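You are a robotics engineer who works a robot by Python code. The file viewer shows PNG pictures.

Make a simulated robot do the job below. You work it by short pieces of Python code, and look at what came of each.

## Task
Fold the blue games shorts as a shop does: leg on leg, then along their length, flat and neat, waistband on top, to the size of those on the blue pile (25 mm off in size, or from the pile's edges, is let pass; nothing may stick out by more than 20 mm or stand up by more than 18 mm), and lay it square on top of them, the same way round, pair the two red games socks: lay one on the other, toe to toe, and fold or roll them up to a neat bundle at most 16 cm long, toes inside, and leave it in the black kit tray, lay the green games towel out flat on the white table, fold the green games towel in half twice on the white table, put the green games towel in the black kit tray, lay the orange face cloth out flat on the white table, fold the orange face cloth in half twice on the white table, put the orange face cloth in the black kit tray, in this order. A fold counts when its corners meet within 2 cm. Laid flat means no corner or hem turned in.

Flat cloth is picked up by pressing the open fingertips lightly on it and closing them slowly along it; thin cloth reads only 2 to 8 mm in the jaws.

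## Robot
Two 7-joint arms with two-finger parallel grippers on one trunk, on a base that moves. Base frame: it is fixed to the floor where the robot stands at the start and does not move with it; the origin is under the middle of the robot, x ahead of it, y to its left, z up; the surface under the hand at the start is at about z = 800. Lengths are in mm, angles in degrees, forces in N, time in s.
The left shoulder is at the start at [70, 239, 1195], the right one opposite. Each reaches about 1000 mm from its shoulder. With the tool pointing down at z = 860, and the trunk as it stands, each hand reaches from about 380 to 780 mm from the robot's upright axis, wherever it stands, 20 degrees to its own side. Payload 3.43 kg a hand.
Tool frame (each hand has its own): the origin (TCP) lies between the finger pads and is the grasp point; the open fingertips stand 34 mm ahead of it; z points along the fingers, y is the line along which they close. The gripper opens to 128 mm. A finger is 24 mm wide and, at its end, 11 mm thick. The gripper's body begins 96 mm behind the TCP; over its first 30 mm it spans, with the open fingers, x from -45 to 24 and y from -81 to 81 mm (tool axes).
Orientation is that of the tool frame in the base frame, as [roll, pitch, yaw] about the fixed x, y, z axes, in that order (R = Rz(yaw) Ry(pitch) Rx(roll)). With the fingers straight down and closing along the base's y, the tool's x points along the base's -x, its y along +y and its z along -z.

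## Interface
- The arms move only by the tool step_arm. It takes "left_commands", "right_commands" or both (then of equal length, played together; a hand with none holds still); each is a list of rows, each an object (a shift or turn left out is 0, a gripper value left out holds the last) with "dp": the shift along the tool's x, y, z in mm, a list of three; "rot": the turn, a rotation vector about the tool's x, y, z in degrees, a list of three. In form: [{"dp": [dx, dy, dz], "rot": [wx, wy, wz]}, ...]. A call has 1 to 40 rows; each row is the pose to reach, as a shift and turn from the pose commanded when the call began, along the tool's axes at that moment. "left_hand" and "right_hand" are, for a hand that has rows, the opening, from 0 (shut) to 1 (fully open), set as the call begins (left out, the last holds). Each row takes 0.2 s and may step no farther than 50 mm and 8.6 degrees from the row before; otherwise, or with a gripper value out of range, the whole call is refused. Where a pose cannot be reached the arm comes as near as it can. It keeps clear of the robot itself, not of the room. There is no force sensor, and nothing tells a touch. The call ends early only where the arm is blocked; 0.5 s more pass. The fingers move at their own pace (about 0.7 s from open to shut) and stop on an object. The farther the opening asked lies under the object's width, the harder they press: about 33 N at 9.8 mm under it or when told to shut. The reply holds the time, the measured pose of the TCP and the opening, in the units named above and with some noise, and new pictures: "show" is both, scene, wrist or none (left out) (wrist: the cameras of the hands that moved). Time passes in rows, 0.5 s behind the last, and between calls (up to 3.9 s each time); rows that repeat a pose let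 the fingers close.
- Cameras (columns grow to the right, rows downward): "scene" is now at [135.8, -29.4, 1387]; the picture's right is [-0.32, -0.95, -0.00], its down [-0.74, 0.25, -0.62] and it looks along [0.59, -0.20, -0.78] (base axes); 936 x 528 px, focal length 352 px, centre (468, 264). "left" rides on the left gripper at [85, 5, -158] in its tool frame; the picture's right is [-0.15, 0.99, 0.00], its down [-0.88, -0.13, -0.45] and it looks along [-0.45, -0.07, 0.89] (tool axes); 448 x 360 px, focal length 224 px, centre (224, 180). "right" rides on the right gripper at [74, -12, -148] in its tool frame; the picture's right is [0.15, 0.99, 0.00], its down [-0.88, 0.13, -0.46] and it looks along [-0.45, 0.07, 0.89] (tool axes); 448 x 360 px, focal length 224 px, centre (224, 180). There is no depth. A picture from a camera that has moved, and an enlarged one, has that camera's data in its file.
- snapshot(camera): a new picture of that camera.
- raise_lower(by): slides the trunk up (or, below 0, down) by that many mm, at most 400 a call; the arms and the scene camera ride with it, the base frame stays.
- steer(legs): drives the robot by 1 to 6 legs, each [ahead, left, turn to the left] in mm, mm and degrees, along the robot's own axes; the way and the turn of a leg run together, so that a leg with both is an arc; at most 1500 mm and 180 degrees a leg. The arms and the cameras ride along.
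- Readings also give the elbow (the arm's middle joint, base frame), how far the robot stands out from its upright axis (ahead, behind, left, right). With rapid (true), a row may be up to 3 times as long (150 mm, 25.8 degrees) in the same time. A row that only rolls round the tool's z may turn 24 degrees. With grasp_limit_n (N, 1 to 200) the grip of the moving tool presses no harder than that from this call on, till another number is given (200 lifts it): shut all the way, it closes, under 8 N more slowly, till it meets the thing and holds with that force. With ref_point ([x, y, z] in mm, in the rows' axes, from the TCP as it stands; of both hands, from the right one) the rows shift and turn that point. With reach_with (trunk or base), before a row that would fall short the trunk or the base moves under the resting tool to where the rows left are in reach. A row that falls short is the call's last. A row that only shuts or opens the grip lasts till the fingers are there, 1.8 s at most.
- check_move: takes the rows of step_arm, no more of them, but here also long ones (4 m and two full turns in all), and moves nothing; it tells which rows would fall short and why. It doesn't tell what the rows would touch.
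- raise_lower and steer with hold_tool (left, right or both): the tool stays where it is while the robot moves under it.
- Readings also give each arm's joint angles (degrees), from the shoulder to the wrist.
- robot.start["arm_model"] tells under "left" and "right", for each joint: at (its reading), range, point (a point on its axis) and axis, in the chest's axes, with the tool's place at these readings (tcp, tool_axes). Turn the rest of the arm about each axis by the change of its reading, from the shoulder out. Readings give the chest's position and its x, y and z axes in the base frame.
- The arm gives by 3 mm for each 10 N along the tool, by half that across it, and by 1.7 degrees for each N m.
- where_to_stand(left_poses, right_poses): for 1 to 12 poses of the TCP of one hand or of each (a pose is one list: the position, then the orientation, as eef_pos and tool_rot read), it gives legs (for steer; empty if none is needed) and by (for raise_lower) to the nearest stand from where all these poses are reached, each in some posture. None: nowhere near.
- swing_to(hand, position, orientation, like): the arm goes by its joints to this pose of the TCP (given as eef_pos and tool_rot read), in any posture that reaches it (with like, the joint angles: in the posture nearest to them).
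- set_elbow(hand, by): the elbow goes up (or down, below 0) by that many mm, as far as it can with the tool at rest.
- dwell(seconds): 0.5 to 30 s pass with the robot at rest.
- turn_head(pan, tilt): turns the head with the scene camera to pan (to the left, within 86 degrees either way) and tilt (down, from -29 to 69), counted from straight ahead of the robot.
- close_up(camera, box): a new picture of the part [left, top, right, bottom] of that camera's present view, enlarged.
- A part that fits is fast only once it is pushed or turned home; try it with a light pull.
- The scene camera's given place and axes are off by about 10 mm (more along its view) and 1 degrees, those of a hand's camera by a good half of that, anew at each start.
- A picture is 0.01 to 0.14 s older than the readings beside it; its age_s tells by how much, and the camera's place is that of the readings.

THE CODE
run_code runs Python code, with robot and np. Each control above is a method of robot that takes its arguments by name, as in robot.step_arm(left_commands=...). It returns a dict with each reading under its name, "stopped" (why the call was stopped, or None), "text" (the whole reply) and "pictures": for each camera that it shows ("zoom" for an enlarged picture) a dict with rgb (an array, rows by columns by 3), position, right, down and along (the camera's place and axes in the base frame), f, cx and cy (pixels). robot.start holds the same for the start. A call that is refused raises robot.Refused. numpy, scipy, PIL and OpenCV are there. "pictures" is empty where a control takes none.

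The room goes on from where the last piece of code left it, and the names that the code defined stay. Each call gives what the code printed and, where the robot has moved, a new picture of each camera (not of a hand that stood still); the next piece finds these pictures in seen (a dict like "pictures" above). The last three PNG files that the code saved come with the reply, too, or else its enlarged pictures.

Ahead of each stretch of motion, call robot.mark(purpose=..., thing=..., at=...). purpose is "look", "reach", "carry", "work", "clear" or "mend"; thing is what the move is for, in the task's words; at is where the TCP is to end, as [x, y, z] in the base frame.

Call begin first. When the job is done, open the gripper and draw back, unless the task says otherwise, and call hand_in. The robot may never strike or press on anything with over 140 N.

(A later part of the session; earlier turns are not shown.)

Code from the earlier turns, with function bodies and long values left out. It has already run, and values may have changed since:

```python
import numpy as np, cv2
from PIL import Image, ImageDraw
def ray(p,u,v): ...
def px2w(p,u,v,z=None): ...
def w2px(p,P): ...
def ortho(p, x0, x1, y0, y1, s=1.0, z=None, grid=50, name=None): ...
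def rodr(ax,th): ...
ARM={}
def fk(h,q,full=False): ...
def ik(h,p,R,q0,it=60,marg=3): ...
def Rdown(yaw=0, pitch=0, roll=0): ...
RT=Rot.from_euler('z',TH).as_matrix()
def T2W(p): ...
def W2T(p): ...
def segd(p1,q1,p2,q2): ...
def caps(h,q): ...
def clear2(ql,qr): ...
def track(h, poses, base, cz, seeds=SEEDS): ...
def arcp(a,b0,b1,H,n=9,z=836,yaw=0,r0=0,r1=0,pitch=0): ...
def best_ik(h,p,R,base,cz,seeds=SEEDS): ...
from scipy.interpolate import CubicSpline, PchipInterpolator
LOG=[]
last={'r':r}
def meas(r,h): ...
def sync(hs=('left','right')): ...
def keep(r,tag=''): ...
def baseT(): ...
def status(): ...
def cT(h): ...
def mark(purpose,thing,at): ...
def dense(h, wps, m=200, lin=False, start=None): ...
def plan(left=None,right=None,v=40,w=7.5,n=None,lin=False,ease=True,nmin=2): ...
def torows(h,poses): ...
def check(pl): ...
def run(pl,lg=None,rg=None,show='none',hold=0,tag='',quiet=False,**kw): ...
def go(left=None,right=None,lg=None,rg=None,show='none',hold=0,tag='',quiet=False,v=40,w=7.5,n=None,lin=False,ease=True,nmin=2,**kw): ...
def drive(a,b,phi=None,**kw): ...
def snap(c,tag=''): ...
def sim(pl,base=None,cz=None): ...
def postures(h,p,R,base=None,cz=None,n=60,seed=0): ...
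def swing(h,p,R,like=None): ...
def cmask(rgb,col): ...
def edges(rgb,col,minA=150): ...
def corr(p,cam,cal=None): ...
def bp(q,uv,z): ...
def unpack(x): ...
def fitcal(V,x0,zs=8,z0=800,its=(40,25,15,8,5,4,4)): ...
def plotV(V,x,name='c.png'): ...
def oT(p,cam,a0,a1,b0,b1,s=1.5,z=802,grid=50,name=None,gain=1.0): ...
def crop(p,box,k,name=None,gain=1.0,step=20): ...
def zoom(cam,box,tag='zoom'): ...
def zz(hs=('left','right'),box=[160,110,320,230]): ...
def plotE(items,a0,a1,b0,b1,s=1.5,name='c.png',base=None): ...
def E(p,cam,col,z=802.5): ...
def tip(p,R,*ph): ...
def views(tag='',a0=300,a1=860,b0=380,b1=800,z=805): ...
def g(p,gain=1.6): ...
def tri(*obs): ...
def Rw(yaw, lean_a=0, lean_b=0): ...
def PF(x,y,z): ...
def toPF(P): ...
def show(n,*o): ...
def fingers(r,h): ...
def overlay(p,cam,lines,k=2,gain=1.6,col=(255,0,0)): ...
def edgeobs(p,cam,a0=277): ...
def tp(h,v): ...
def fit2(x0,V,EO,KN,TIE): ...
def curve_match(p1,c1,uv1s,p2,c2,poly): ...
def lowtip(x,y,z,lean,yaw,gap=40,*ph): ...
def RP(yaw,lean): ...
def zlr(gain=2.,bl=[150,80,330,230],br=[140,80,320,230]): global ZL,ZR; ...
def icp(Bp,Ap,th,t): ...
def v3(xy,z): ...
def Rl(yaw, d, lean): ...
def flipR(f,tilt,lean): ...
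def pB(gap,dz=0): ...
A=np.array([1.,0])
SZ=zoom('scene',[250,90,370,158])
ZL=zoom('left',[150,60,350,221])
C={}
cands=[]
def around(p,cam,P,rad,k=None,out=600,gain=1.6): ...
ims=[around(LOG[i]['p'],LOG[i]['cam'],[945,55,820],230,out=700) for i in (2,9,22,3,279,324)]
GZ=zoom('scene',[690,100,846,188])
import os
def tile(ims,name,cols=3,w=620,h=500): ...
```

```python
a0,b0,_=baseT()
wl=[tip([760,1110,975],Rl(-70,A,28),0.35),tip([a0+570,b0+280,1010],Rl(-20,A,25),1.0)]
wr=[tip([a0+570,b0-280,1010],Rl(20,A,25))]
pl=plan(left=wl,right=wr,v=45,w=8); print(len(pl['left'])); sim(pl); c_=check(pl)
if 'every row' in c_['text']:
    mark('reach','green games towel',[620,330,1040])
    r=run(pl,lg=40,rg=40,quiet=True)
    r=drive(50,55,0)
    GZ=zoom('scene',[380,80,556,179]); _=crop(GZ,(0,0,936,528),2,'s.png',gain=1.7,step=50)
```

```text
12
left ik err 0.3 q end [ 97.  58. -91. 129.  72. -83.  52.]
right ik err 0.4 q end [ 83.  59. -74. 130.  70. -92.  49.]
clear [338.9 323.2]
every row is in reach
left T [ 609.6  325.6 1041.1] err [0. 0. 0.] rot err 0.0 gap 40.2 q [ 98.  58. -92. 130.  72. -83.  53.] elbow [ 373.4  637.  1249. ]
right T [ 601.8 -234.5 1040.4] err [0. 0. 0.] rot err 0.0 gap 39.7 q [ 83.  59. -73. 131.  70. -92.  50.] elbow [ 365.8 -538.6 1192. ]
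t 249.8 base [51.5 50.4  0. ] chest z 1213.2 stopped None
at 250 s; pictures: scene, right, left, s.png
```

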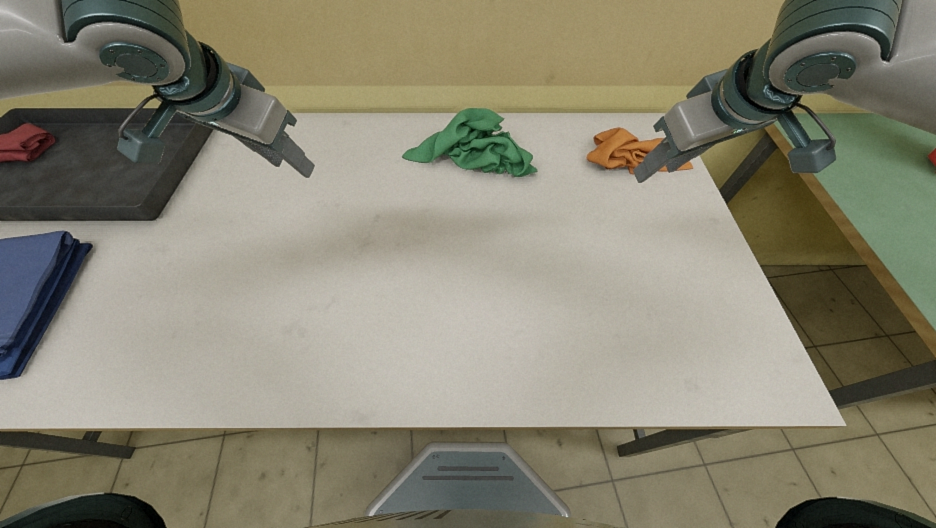

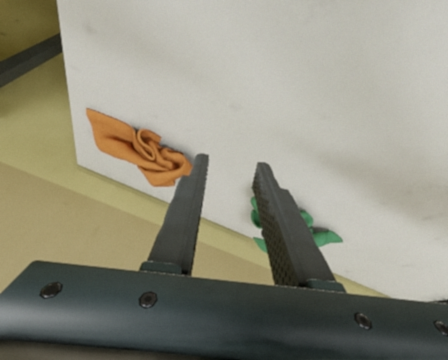

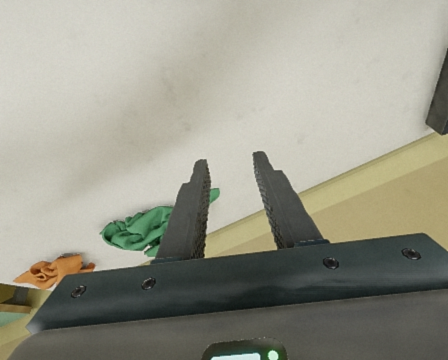

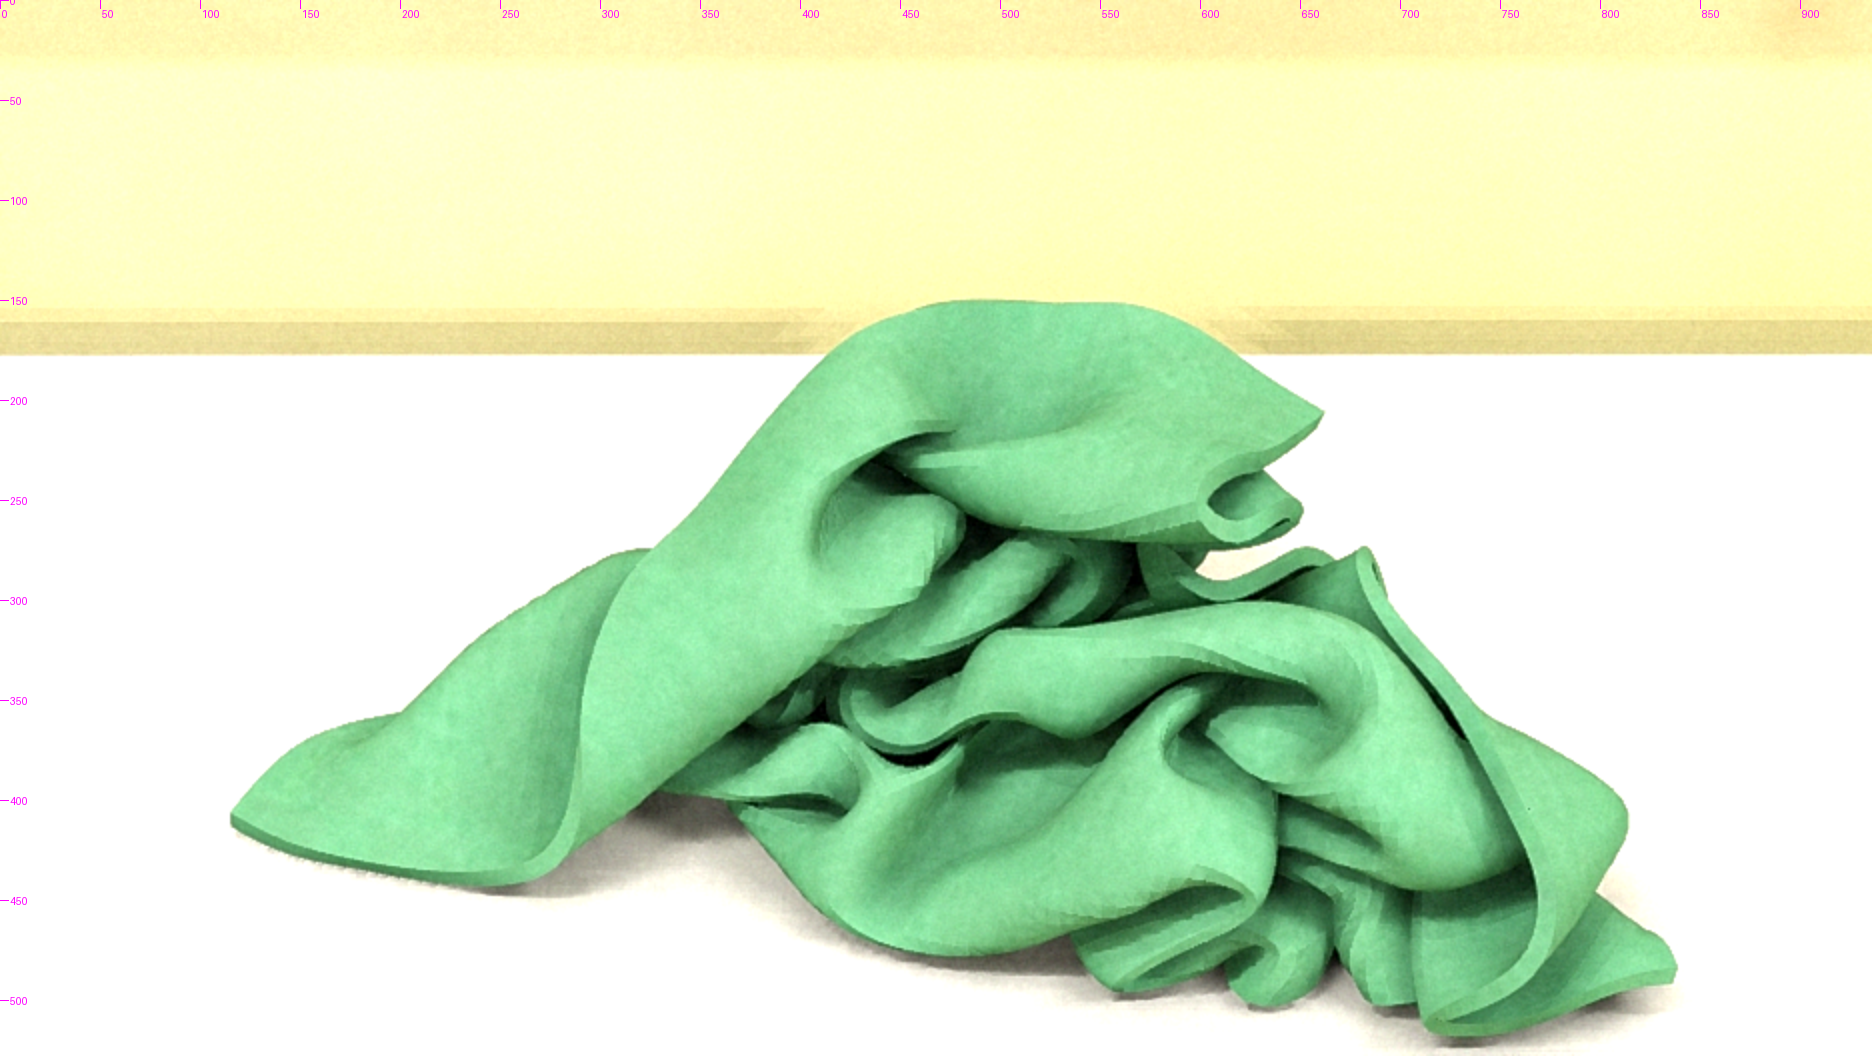

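```python
ZR=zoom('right',[235,175,355,271]); ZL=zoom('left',[95,165,235,277])
Image.fromarray(np.hstack([crop(ZL,(0,0,448,360),2,gain=1.7,step=40),crop(ZR,(0,0,448,360),2,gain=1.7,step=40)])).save('z.png')
Z1=zoom('scene',[395,125,473,169]); Z2=zoom('scene',[450,100,545,154])
Image.fromarray(np.hstack([crop(Z1,(0,0,936,528),1,gain=1.5,step=50),crop(Z2,(0,0,936,528),1,gain=1.5,step=50)])).save('s.png')
ims=[around(LOG[i]['p'],LOG[i]['cam'],[945,55,820],200,out=900) for i in (83,142,4)]
tile(ims,'t1.png')
```

```text
at 250 s; pictures: z.png, s.png, t1.png
```

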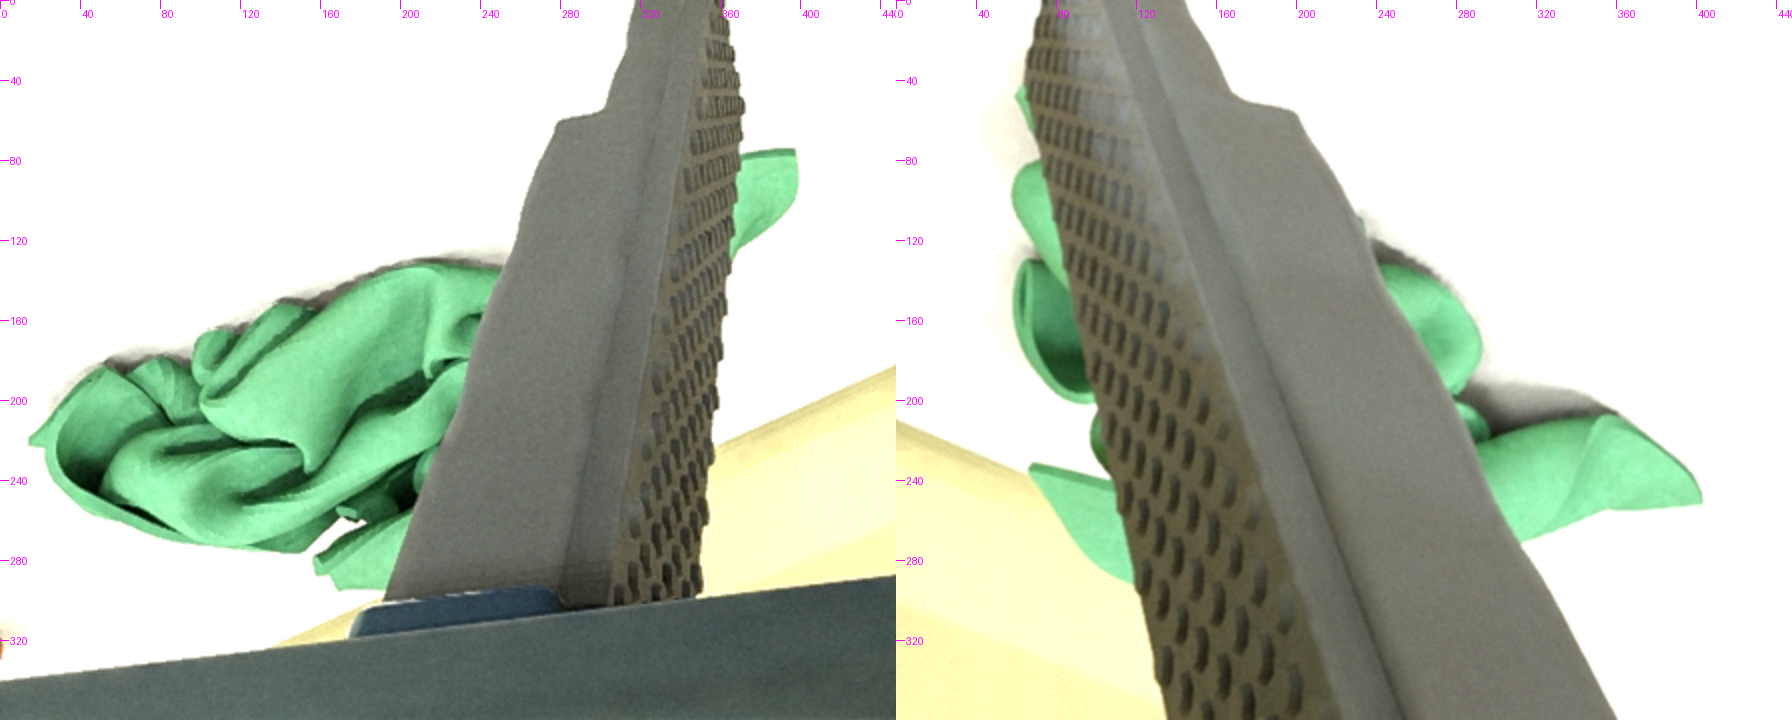

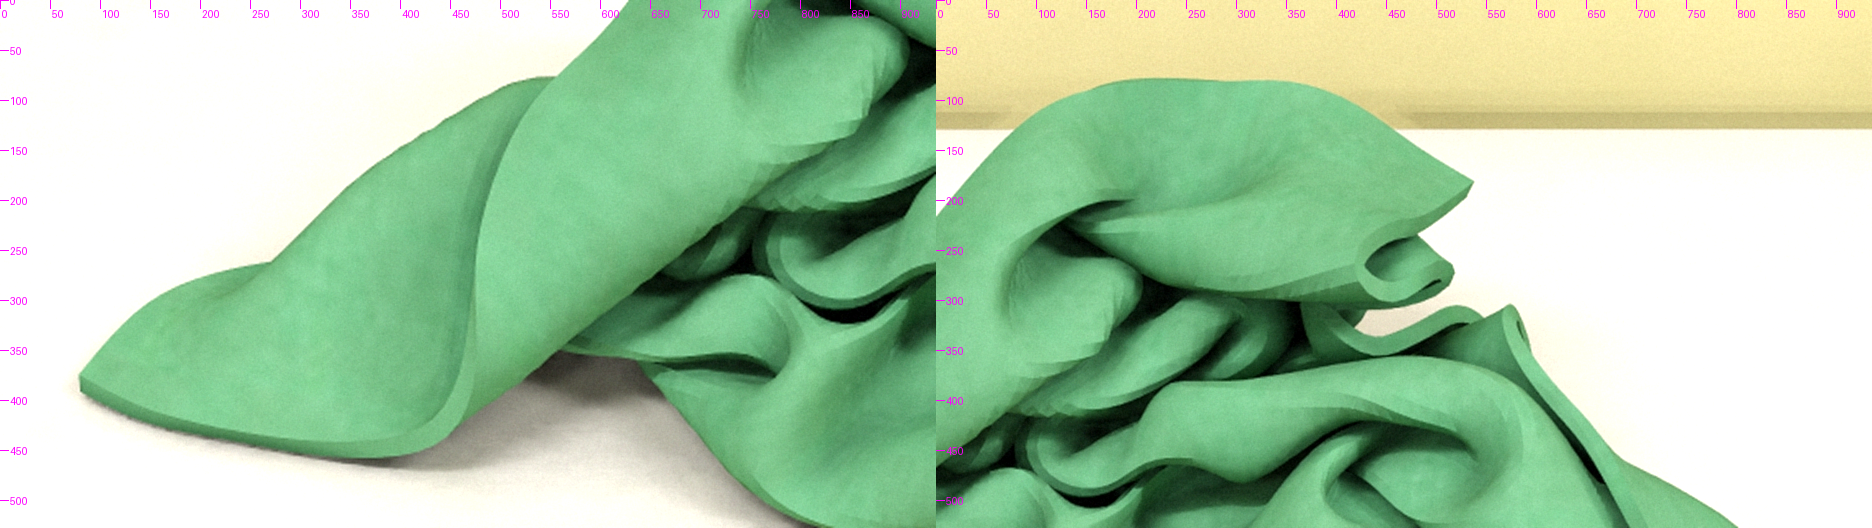

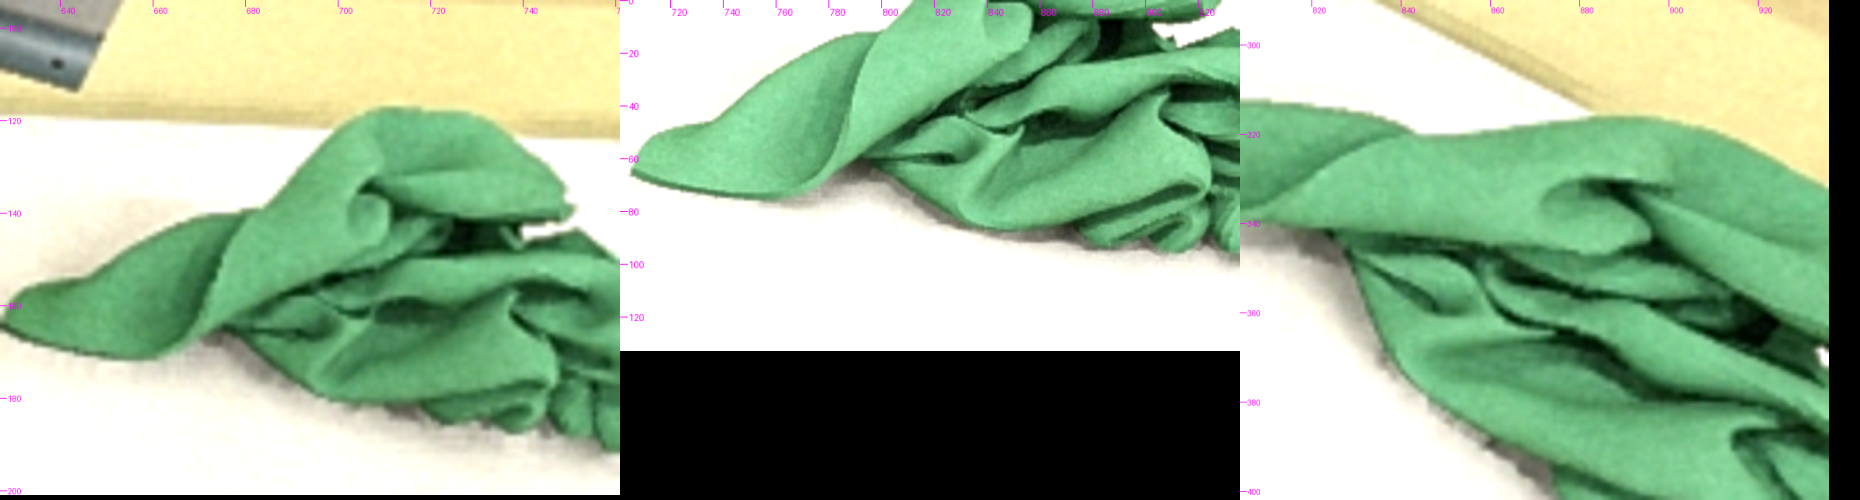

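```python
C1,e1=tri((Z1,'scene',(80,377)),(ZR,'right',(403,251)),(ZL,'left',(397,76)),(LOG[22]['p'],'right',(143,190))); print('C1',C1,e1)
C2,e2=tri((Z2,'scene',(537,182)),(ZR,'right',(68,234)),(ZL,'left',(170,293)),(LOG[324]['p'],'scene',(410,90))); print('C2',C2,e2)
print(tri((Z2,'scene',(537,182)),(ZR,'right',(68,234))),tri((Z2,'scene',(537,182)),(ZL,'left',(170,293))))
print('C3',tri((GZ,'scene',(838,485)),(ZL,'left',(15,220)),(ZR,'right',(62,44))))
print('hem bend near C1',tri((Z1,'scene',(440,430)),(ZR,'right',(353,209))))
print('far edge notch',tri((Z1,'scene',(273,262)),(ZR,'right',(356,255))))
print('fold by C2',tri((Z2,'scene',(518,272)),(ZL,'left',(158,284))))
# silhouette of the top hem, from the scene and the right camera
def epi(p,cam,uv,p2,cam2,zs):
    P=np.array([bp(corr(p,cam),np.array(uv,float),z) for z in zs]); return P,w2px(corr(p2,cam2),P)
for uv in [(430,110),(340,82),(230,78)]:
    P,U=epi(Z2,'scene',uv,ZR,'right',[820,835,850,865,880]); print(uv,P.round().tolist(),U.round().tolist())
```

```text
C1 [893.9 217.5 804. ] 2.3723991875477246
C2 [936.2 -34.7 877.5] 7.217954773345394
(array([948.8, -32.4, 872.9]), np.float64(0.02204849521474027)) (array([927.9, -30.7, 880.7]), np.float64(5.23483024950163))
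C3 (array([ 835.8, -110.3,  812.8]), np.float64(5.03096935714877))
hem bend near C1 (array([868.1, 142.4, 812.2]), np.float64(0.7160747689131824))
far edge notch (array([903.5, 177.6, 823. ]), np.float64(2.2756703051178944))
fold by C2 (array([904.7, -25.1, 877.8]), np.float64(1.0060994514344692))
(430, 110) [[1059.0, -14.0, 820.0], [1036.0, -12.0, 835.0], [1013.0, -10.0, 850.0], [990.0, -8.0, 865.0], [967.0, -6.0, 880.0]] [[27.0, 228.0], [40.0, 236.0], [54.0, 245.0], [69.0, 255.0], [85.0, 265.0]]
(340, 82) [[1072.0, 11.0, 820.0], [1049.0, 12.0, 835.0], [1025.0, 13.0, 850.0], [1002.0, 14.0, 865.0], [979.0, 15.0, 880.0]] [[45.0, 243.0], [58.0, 252.0], [71.0, 261.0], [86.0, 271.0], [103.0, 281.0]]
(230, 78) [[1074.0, 41.0, 820.0], [1050.0, 42.0, 835.0], [1027.0, 42.0, 850.0], [1004.0, 42.0, 865.0], [980.0, 43.0, 880.0]] [[75.0, 257.0], [88.0, 266.0], [102.0, 275.0], [117.0, 285.0], [133.0, 295.0]]
at 250 s; pictures: none, as the robot has not moved
```

```python
C2,e2=tri((Z2,'scene',(537,182)),(ZR,'right',(68,234)),(LOG[324]['p'],'scene',(410,90)),(LOG[3]['p'],'scene',(872,304))); print('C2',C2,e2)
def az(x): return np.array([np.cos(np.radians(x)),np.sin(np.radians(x))])
RG2=Rl(152,az(62),55); RG1=Rl(-90,A,12)
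G2=C2+v3(25*az(62)+14*az(152),2); G1=np.array([893,195,803.])
print(G2)
wl=[tip(G1-75*RG1[:,2],RG1)]; wr=[tip(G2-85*RG2[:,2],RG2)]
pl=plan(left=wl,right=wr,v=45,w=8); print(len(pl['left'])); sim(pl); c_=check(pl)
ql=track('left',pl['left'],baseT(),1213,[last['r']['left_joint angles']])[1][-1]; qr=track('right',pl['right'],baseT(),1213,[last['r']['right_joint angles']])[1][-1]
print(track('left',[tip(G1,RG1)],baseT(),1213,[ql]),track('right',[tip(G2,RG2)],baseT(),1213,[qr]))
print([(ARM['left']['lo'][i],ARM['left']['hi'][i]) for i in range(7)])
```

```text
C2 [948.9 -31.9 872.3] 0.9652033512128054
[948.3  -3.3 874.3]
18
left ik err 0.4 q end [ 87.  15. -98.  53.  85. -72. -50.]
right ik err 0.3 q end [  72.   29.  -73.   54.  116.  -48. -146.]
clear [210.3 321.9]
every row is in reach
(np.float64(0.09589256549360742), [array([ 80.9,  10.2, -98.4,  40.7,  85.1, -66.7, -56.9])]) (np.float64(0.3301854241515669), [array([  70.6,   15.4,  -71.1,   34.9,  117.8,  -48.7, -156.5])])
[(np.float64(-66.0), np.float64(170.0)), (np.float64(-23.0), np.float64(147.0)), (np.float64(-147.0), np.float64(147.0)), (np.float64(2.0), np.float64(144.0)), (np.float64(-164.0), np.float64(164.0)), (np.float64(-115.0), np.float64(115.0)), (np.float64(-172.0), np.float64(172.0))]
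at 250 s; pictures: scene
```

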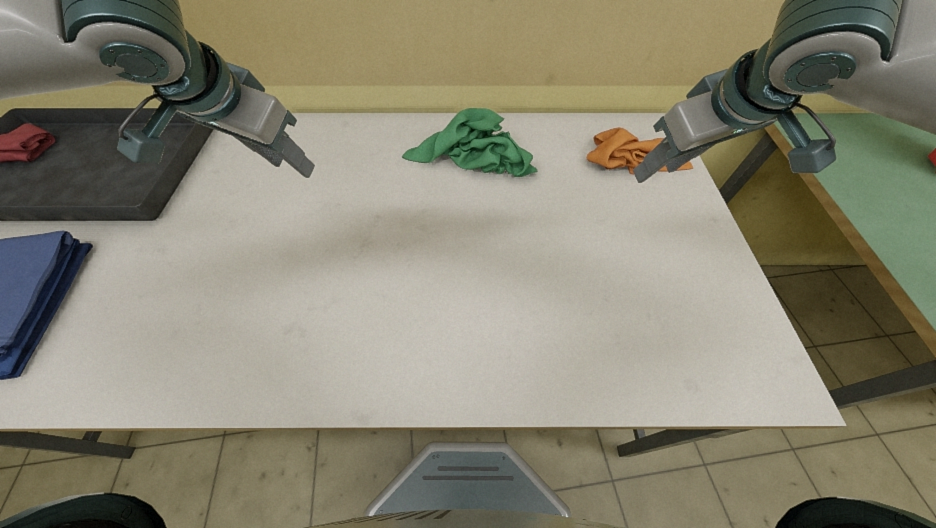

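```python
mark('reach','green games towel (two corners)',tip(G1,RG1)[0])
r=run(pl,lg=44,rg=40)
zlr(1.5,[110,60,350,253],[110,60,350,253])
SZ=zoom('scene',[385,90,560,189]); _=crop(SZ,(0,0,936,528),1,'s.png',gain=1.5,step=50)
```

```text
left T [870.7 194.2 910.1] err [ 0.4 -0.8  0.5] rot err 0.3 gap 44.0 q [ 88.  17. -98.  57.  84. -72. -48.] elbow [ 538.9  384.7 1192. ]
right T [902.6 -90.4 942. ] err [ 0.1 -1.1 -0.5] rot err 0.1 gap 39.7 q [  72.   30.  -74.   57.  115.  -47. -145.] elbow [ 489.2 -376.  1105. ]
t 254.4 base [51.5 50.3  0. ] chest z 1213.1 stopped None
at 254 s; pictures: scene, right, left, z.png, s.png
```

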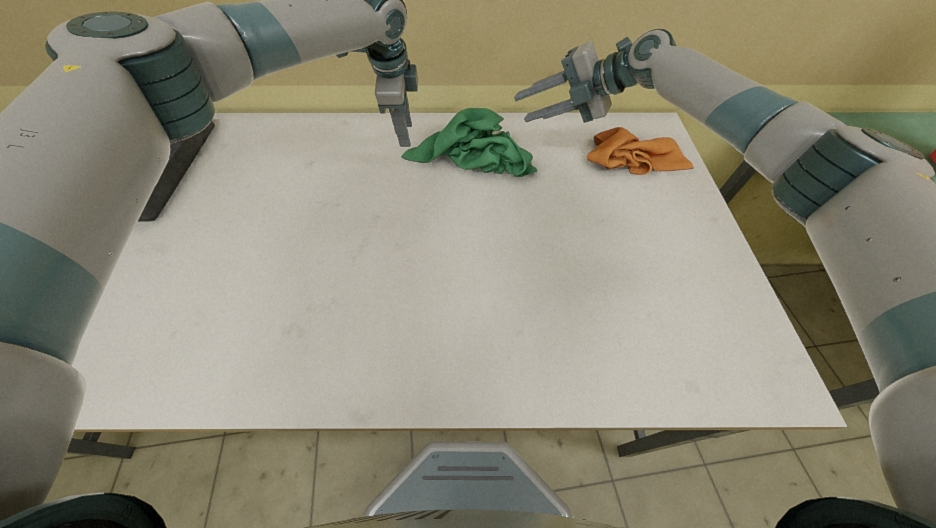

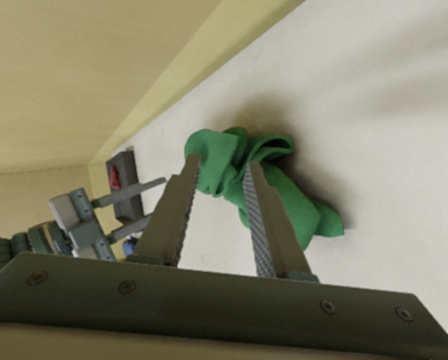

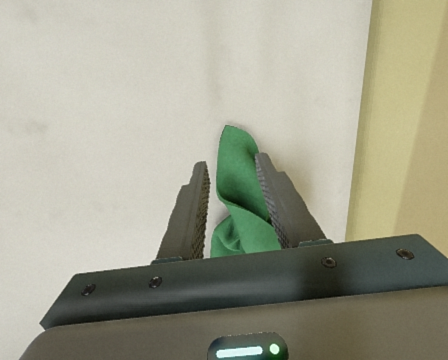

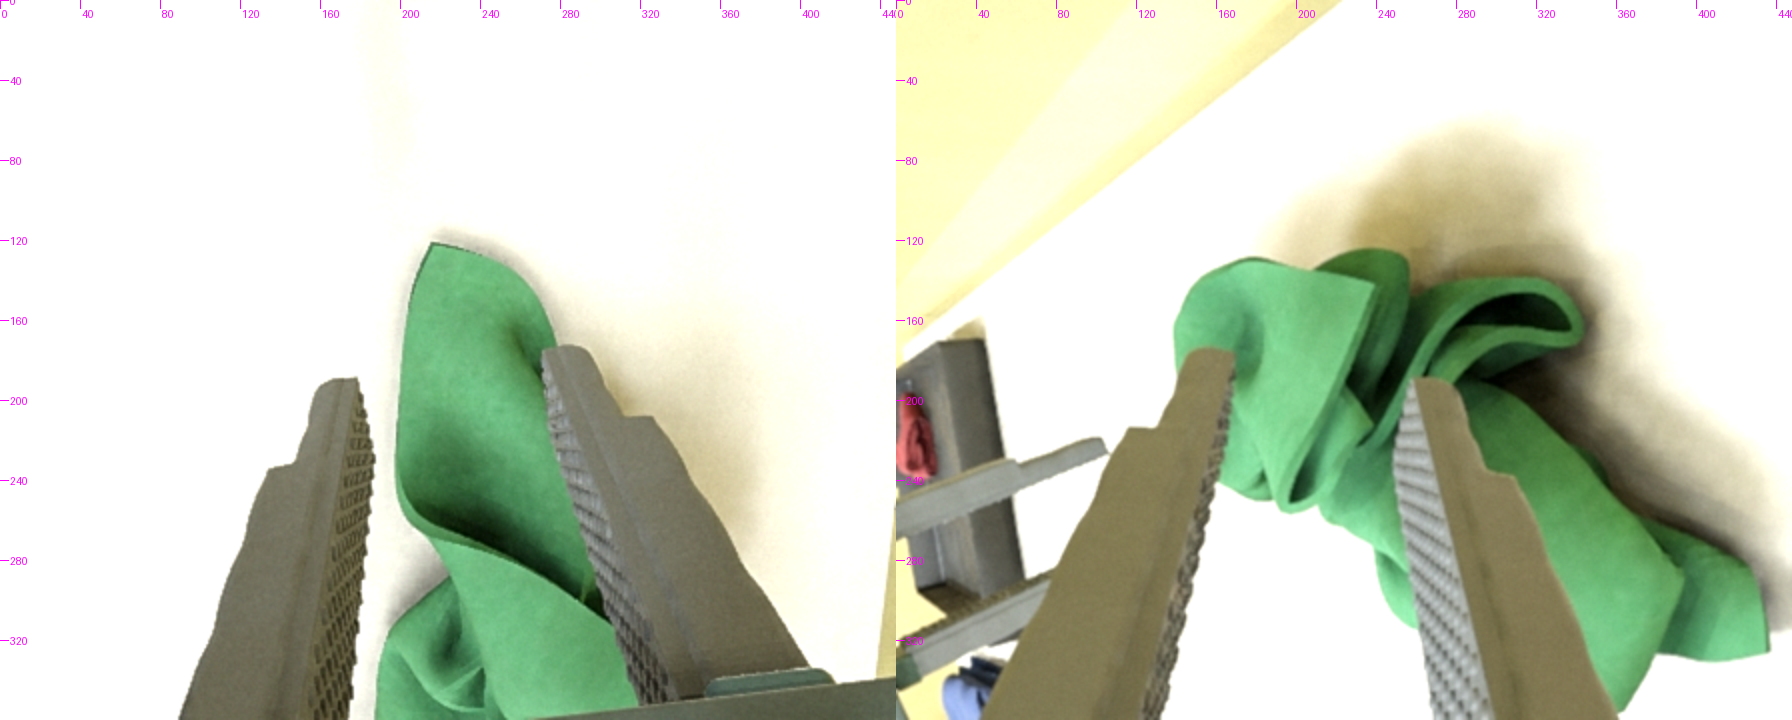

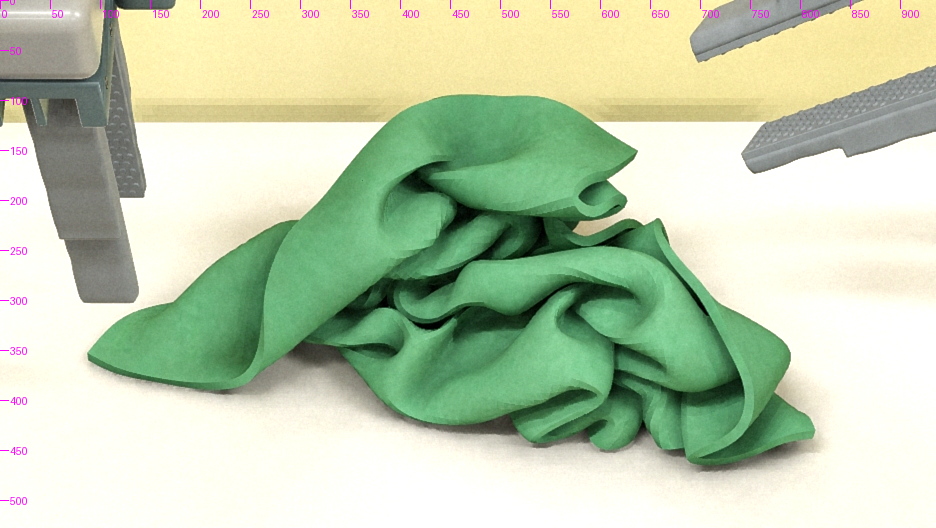

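```python
def cm(pa,ca,A_,pb,cb,Bp):
    # for each pixel of A_ in picture a, the 3D point where its ray meets polyline Bp of picture b
    Bp=np.array(Bp,float); t=np.r_[0,np.cumsum(np.linalg.norm(np.diff(Bp,axis=0),axis=1))]; tt=np.arange(0,t[-1],0.25)
    Bd=np.stack([PchipInterpolator(t,Bp[:,k])(tt) for k in (0,1)],-1)
    qa,qb=corr(pa,ca),corr(pb,cb); out=[]
    rb=qb['along']+qb['right']*((Bd[:,0:1]-qb['cx'])/qb['f'])+qb['down']*((Bd[:,1:2]-qb['cy'])/qb['f']); rb/=np.linalg.norm(rb,axis=1)[:,None]
    for uv in A_:
        ra=qa['along']+qa['right']*((uv[0]-qa['cx'])/qa['f'])+qa['down']*((uv[1]-qa['cy'])/qa['f'])
        nn=np.cross(ra,qb['position']-qa['position']); nn/=np.linalg.norm(nn); s=rb@nn
        js=np.where(s[:-1]*s[1:]<=0)[0]
        if len(js)==0: js=[np.argmin(abs(s))]
        out.append([(tri((pa,ca,uv),(pb,cb,Bd[j]))) for j in js])
    for uv,o in zip(A_,out): print(uv,[(x.round().tolist(),round(float(e),1)) for x,e in o])
print('C2',tri((Z2,'scene',(537,182)),(ZR,'right',(238,142))))
print('C2 far hem'); cm(Z2,'scene',[(500,158),(460,133),(430,112),(390,91),(340,82)],ZR,'right',[(238,142),(208,135),(180,129),(160,135),(145,148),(139,165)])
print('C2 near hem'); cm(Z2,'scene',[(515,205),(490,225),(460,240),(432,262)],ZR,'right',[(238,142),(230,170),(218,197),(202,228),(194,248)])
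print('C1',tri((Z1,'scene',(80,375)),(ZL,'left',(216,122))))
print('C1 far hem'); cm(Z1,'scene',[(100,348),(130,315),(160,292),(200,274),(240,265),(270,262)],ZL,'left',[(216,122),(240,127),(258,136),(270,150),(276,168),(280,190)])
print('C1 near hem'); cm(Z1,'scene',[(120,393),(170,410),(230,424),(300,436),(380,440)],ZL,'left',[(216,122),(208,138),(203,160),(201,190),(199,225),(201,248)])
```

```text
C2 (array([946.7, -32.2, 874.2]), np.float64(0.027127967688057357))
C2 far hem
(500, 158) [([951.0, -23.0, 878.0], 0.0)]
(460, 133) [([955.0, -13.0, 882.0], 0.0)]
(430, 112) [([958.0, -6.0, 885.0], 0.1)]
(390, 91) [([962.0, 4.0, 888.0], 0.1)]
(340, 82) [([964.0, 16.0, 890.0], 0.0)]
C2 near hem
(515, 205) [([936.0, -26.0, 875.0], 0.0), ([908.0, -23.0, 895.0], 0.0)]
(490, 225) [([925.0, -19.0, 878.0], 0.1)]
(460, 240) [([933.0, -13.0, 868.0], 0.0), ([912.0, -11.0, 882.0], 0.0)]
(432, 262) [([925.0, -6.0, 868.0], 0.3)]
C1 (array([890.9, 219.1, 806.8]), np.float64(1.2617373108120131))
C1 far hem
(100, 348) [([902.0, 215.0, 805.0], 0.0)]
(130, 315) [([912.0, 210.0, 806.0], 0.1)]
(160, 292) [([918.0, 204.0, 807.0], 0.0)]
(200, 274) [([923.0, 196.0, 807.0], 0.0)]
(240, 265) [([926.0, 188.0, 808.0], 0.1)]
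(270, 262) [([927.0, 182.0, 807.0], 0.1)]
C1 near hem
(120, 393) [([881.0, 208.0, 811.0], 0.0)]
(170, 410) [([878.0, 198.0, 810.0], 0.0)]
(230, 424) [([875.0, 186.0, 809.0], 0.0)]
(300, 436) [([872.0, 171.0, 808.0], 0.0)]
(380, 440) [([868.0, 155.0, 811.0], 0.0)]
at 254 s; pictures: none, as the robot has not moved
```

```python
print('second fold',tri((Z2,'scene',(517,272)),(ZR,'right',(237,212))))
print('S fold',tri((Z2,'scene',(425,266)),(ZR,'right',(196,253))))
print('standing loop',tri((Z2,'scene',(574,305)),(ZR,'right',(343,163))))
C2=np.array([946.7,-32.2,874.2]); C1=np.array([890.9,219.1,805.])
RG2=Rl(156,az(66),63); G2=v3(C2[:2]+28*az(68)+11*az(158),882)
def fing(p,R,gp):
    out=[]
    for sg in(-1,1):
        y0,y1=sg*gp/2,sg*(gp/2+11)
        out.append(np.array([p+R@np.array(v,float) for v in([12,y0,0],[12,y0,34],[-12,y0,34],[-12,y0,0])]))
        out.append(np.array([p+R@np.array(v,float) for v in([12,y0,34],[12,y1,34],[-12,y1,34],[-12,y0,34])]))
    return out
F2=fing(*tip(G2,RG2),34)
def ov(p,cam,F,k=2,gain=1.5): return overlay(p,cam,F,k=k,gain=gain)
Image.fromarray(np.hstack([ov(ZR,'right',F2,2)[:720],cv2.resize(ov(Z2,'scene',F2,1),None,fx=720/528,fy=720/528)[:720,300:1200]])).save('z.png')
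```

```text
second fold (array([905.2, -25.4, 877.7]), np.float64(0.9242475887290406))
S fold (array([881.7,  -1.4, 896.3]), np.float64(0.5231653924917068))
standing loop (array([933.9, -55.6, 833.5]), np.float64(17.05433791521727))
at 254 s; pictures: z.png
```

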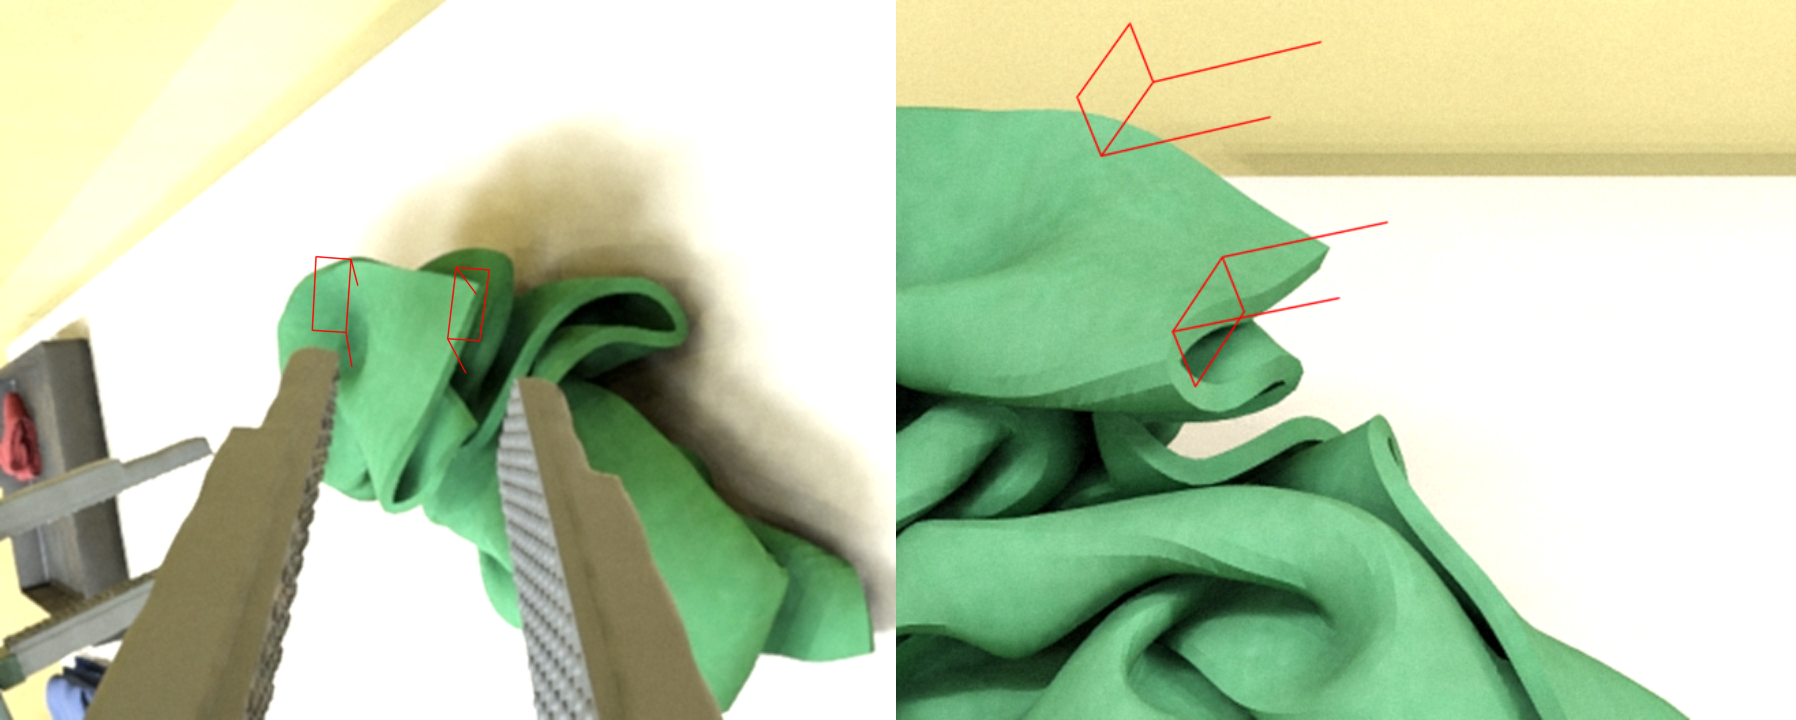

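```python
RG2=Rl(156,az(66),63); G2=v3(C2[:2]+28*az(68)+11*az(158),884)
RG1=Rw(0,8,-4); G1=np.array([897,208,802.])
wr=[tip(v3(G2[:2]-48*az(68),890),RG2,0.5),tip(v3(G2[:2]-32*az(68),880),RG2,0.7),tip(G2,RG2,1.0)]
wl=[tip([895,207,828],RG1,0.8),tip(G1,RG1,1.0)]
pl=plan(left=wl,right=wr,v=30,w=8.3); print(len(pl['left'])); sim(pl); c_=check(pl)
if 'every row' in c_['text']:
    r=run(pl,lg=38,rg=36)
    zlr(1.5,[140,90,320,235],[140,90,320,235])
    SZ=zoom('scene',[385,90,560,189]); _=crop(SZ,(0,0,936,528),1,'s.png',gain=1.5,step=50)
```

```text
16
left ik err 0.5 q end [ 79.   7. -93.  28.  90. -70.  21.]
right ik err 0.9 q end [  64.    9.  -34.   26.   96.  -62. -169.]
clear [126.7 339.9]
every row is in reach
left T [894.  210.3 837.1] err [ 1.7 -0.1  1.5] rot err 0.2 gap 38.1 q [ 80.  10. -94.  34.  89. -70.  24.] elbow [ 541.2  333.  1139. ]
right T [934.8 -30.6 900. ] err [ 0.1 -0.8  0.6] rot err 0.2 gap 35.6 q [  68.   15.  -62.   33.  122.  -53. -168.] elbow [ 513.7 -274.1 1068. ]
t 258.9 base [51.5 50.3  0. ] chest z 1213.1 stopped None
at 259 s; pictures: scene, right, left, z.png, s.png
```

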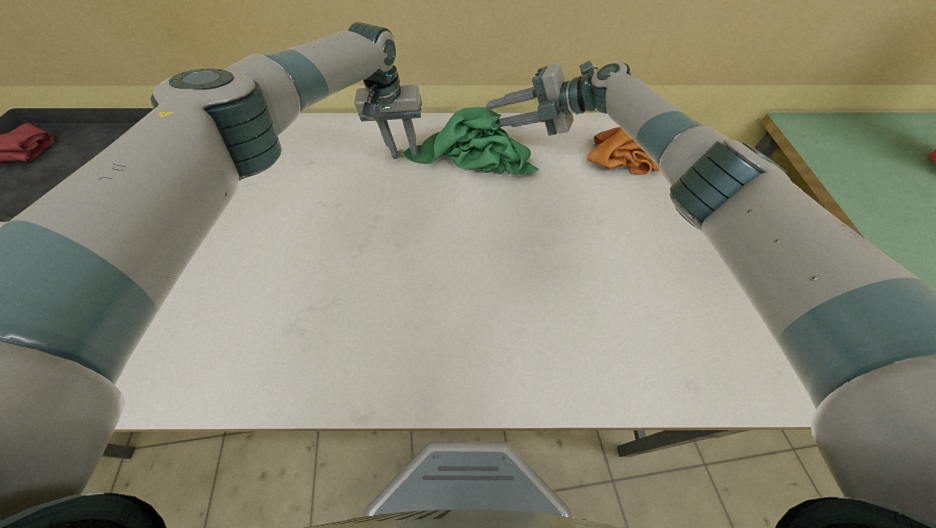

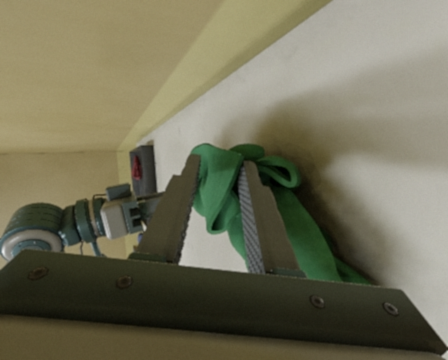

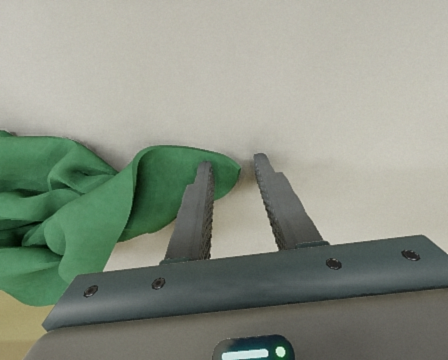

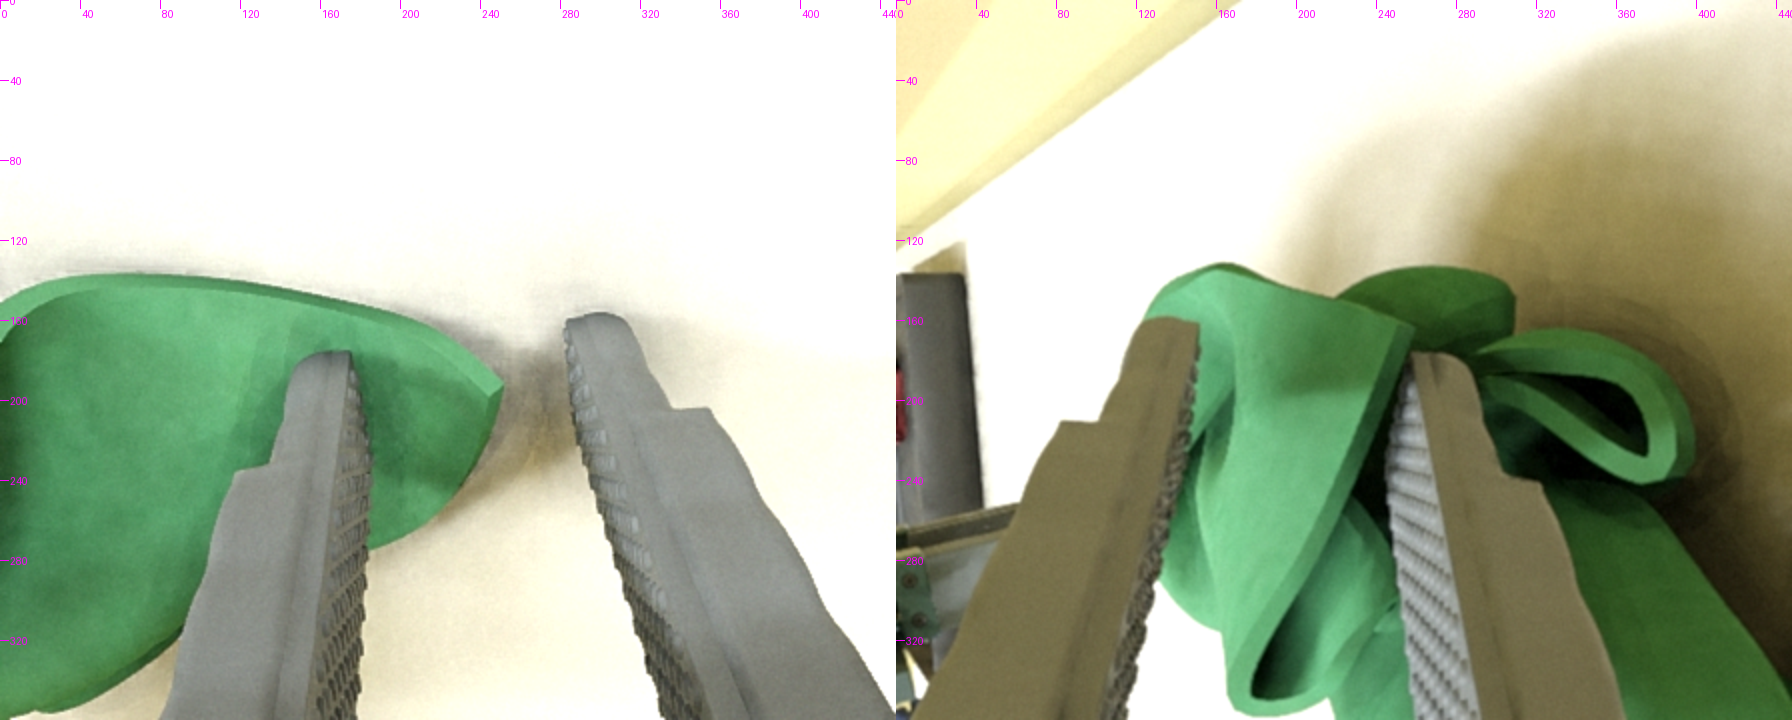

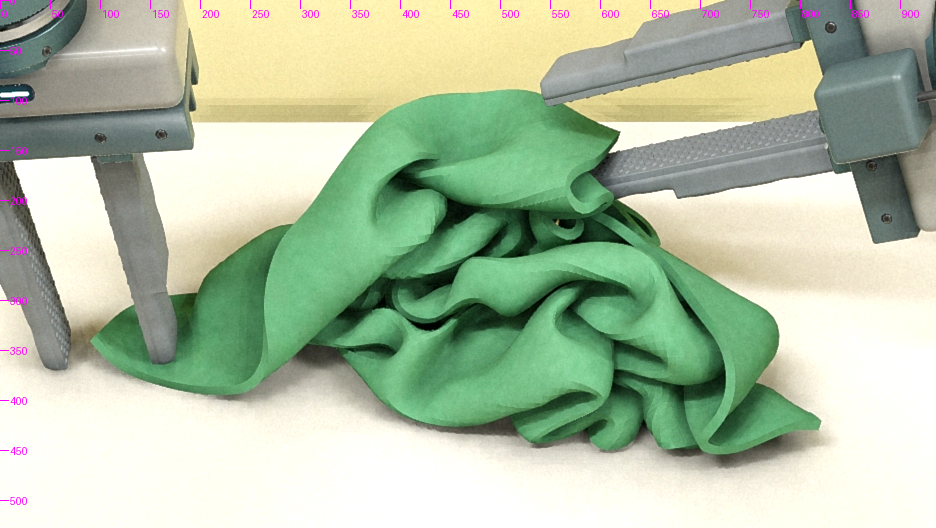

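```python
def inTool(h,P):
    p,R=meas(last['r'],h); p=W2T(p); R=RT.T@R; return (R.T@(np.array(P)-p)).round(1)
c2,e_=tri((SZ,'scene',(619,132)),(ZR,'right',(256,164))); print('C2',c2,e_,'tool',inTool('right',c2))
c1,e_=tri((SZ,'scene',(93,340)),(ZL,'left',(250,194))); print('C1',c1,e_,'tool',inTool('left',c1))
s_,e_=tri((SZ,'scene',(571,184)),(ZR,'right',(172,352))); print('S',s_,e_,'tool',inTool('right',s_))
s_,e_=tri((SZ,'scene',(612,197)),(ZR,'right',(228,250))); print('2nd',s_,e_,'tool',inTool('right',s_))
cm(SZ,'scene',[(595,117),(570,101),(545,93)],ZR,'right',[(256,164),(220,150),(190,141),(165,132),(145,138),(128,156)])
status()
```

```text
C2 [956.7 -24.7 875.7] 1.2732220812055226 tool [17.7 15.2 23.8]
C1 [892.1 215.  813.8] 0.37957528636904075 tool [ 5.   6.3 22.4]
S [888.8   0.9 898.1] 0.16279731159123417 tool [-54.8  -2.7   9.7]
2nd [922.6 -16.4 875.4] 6.863724877092563 tool [-16.9  18.4  18.2]
(595, 117) [([961.0, -13.0, 881.0], 0.0)]
(570, 101) [([965.0, -2.0, 887.0], 0.0)]
(545, 93) [([969.0, 9.0, 888.0], 0.0)]
left T [894.  210.3 837.1] err [ 1.7 -0.1  1.5] rot err 0.2 gap 38.1 q [ 80.  10. -94.  34.  89. -70.  24.] elbow [ 541.2  333.  1139. ]
right T [934.8 -30.6 900. ] err [ 0.1 -0.8  0.6] rot err 0.2 gap 35.6 q [  68.   15.  -62.   33.  122.  -53. -168.] elbow [ 513.7 -274.1 1068. ]
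t 258.9 base [51.5 50.3  0. ] chest z 1213.1 stopped None
at 259 s; pictures: none, as the robot has not moved
```

```python
pR,RR=cT('right'); pL,RLf=cT('left')
n=10
pl={'left':[(pL+np.array([0,-min(16,2.0*i+1),-0.5*min(1,i/8)]),RLf) for i in range(1,n+1)],
    'right':[(pR+RR@np.array([6,3,4.])*min(1,i/3),RR) for i in range(1,n+1)]}
c_=check(pl)
r=run(pl,lg=0,rg=0,grasp_limit_n=7)
zlr(1.5,[150,100,310,229],[150,100,310,229])
SZ=zoom('scene',[385,90,560,189]); _=crop(SZ,(0,0,936,528),1,'s.png',gain=1.5,step=50)
```

```text
every row is in reach
left T [894.2 194.9 837.5] err [1.9 0.6 2.4] rot err 0.3 gap 3.2 q [ 80.   8. -93.  32.  89. -70.  25.] elbow [ 541.9  319.1 1139. ]
right T [941.9 -31.  895.4] err [ 0.8 -0.8  0.5] rot err 0.4 gap 5.4 q [  66.   10.  -45.   25.  107.  -59. -171.] elbow [ 518.2 -242.5 1066. ]
t 262.1 base [51.5 50.3  0. ] chest z 1213.7 stopped None
at 262 s; pictures: scene, right, left, z.png, s.png
```

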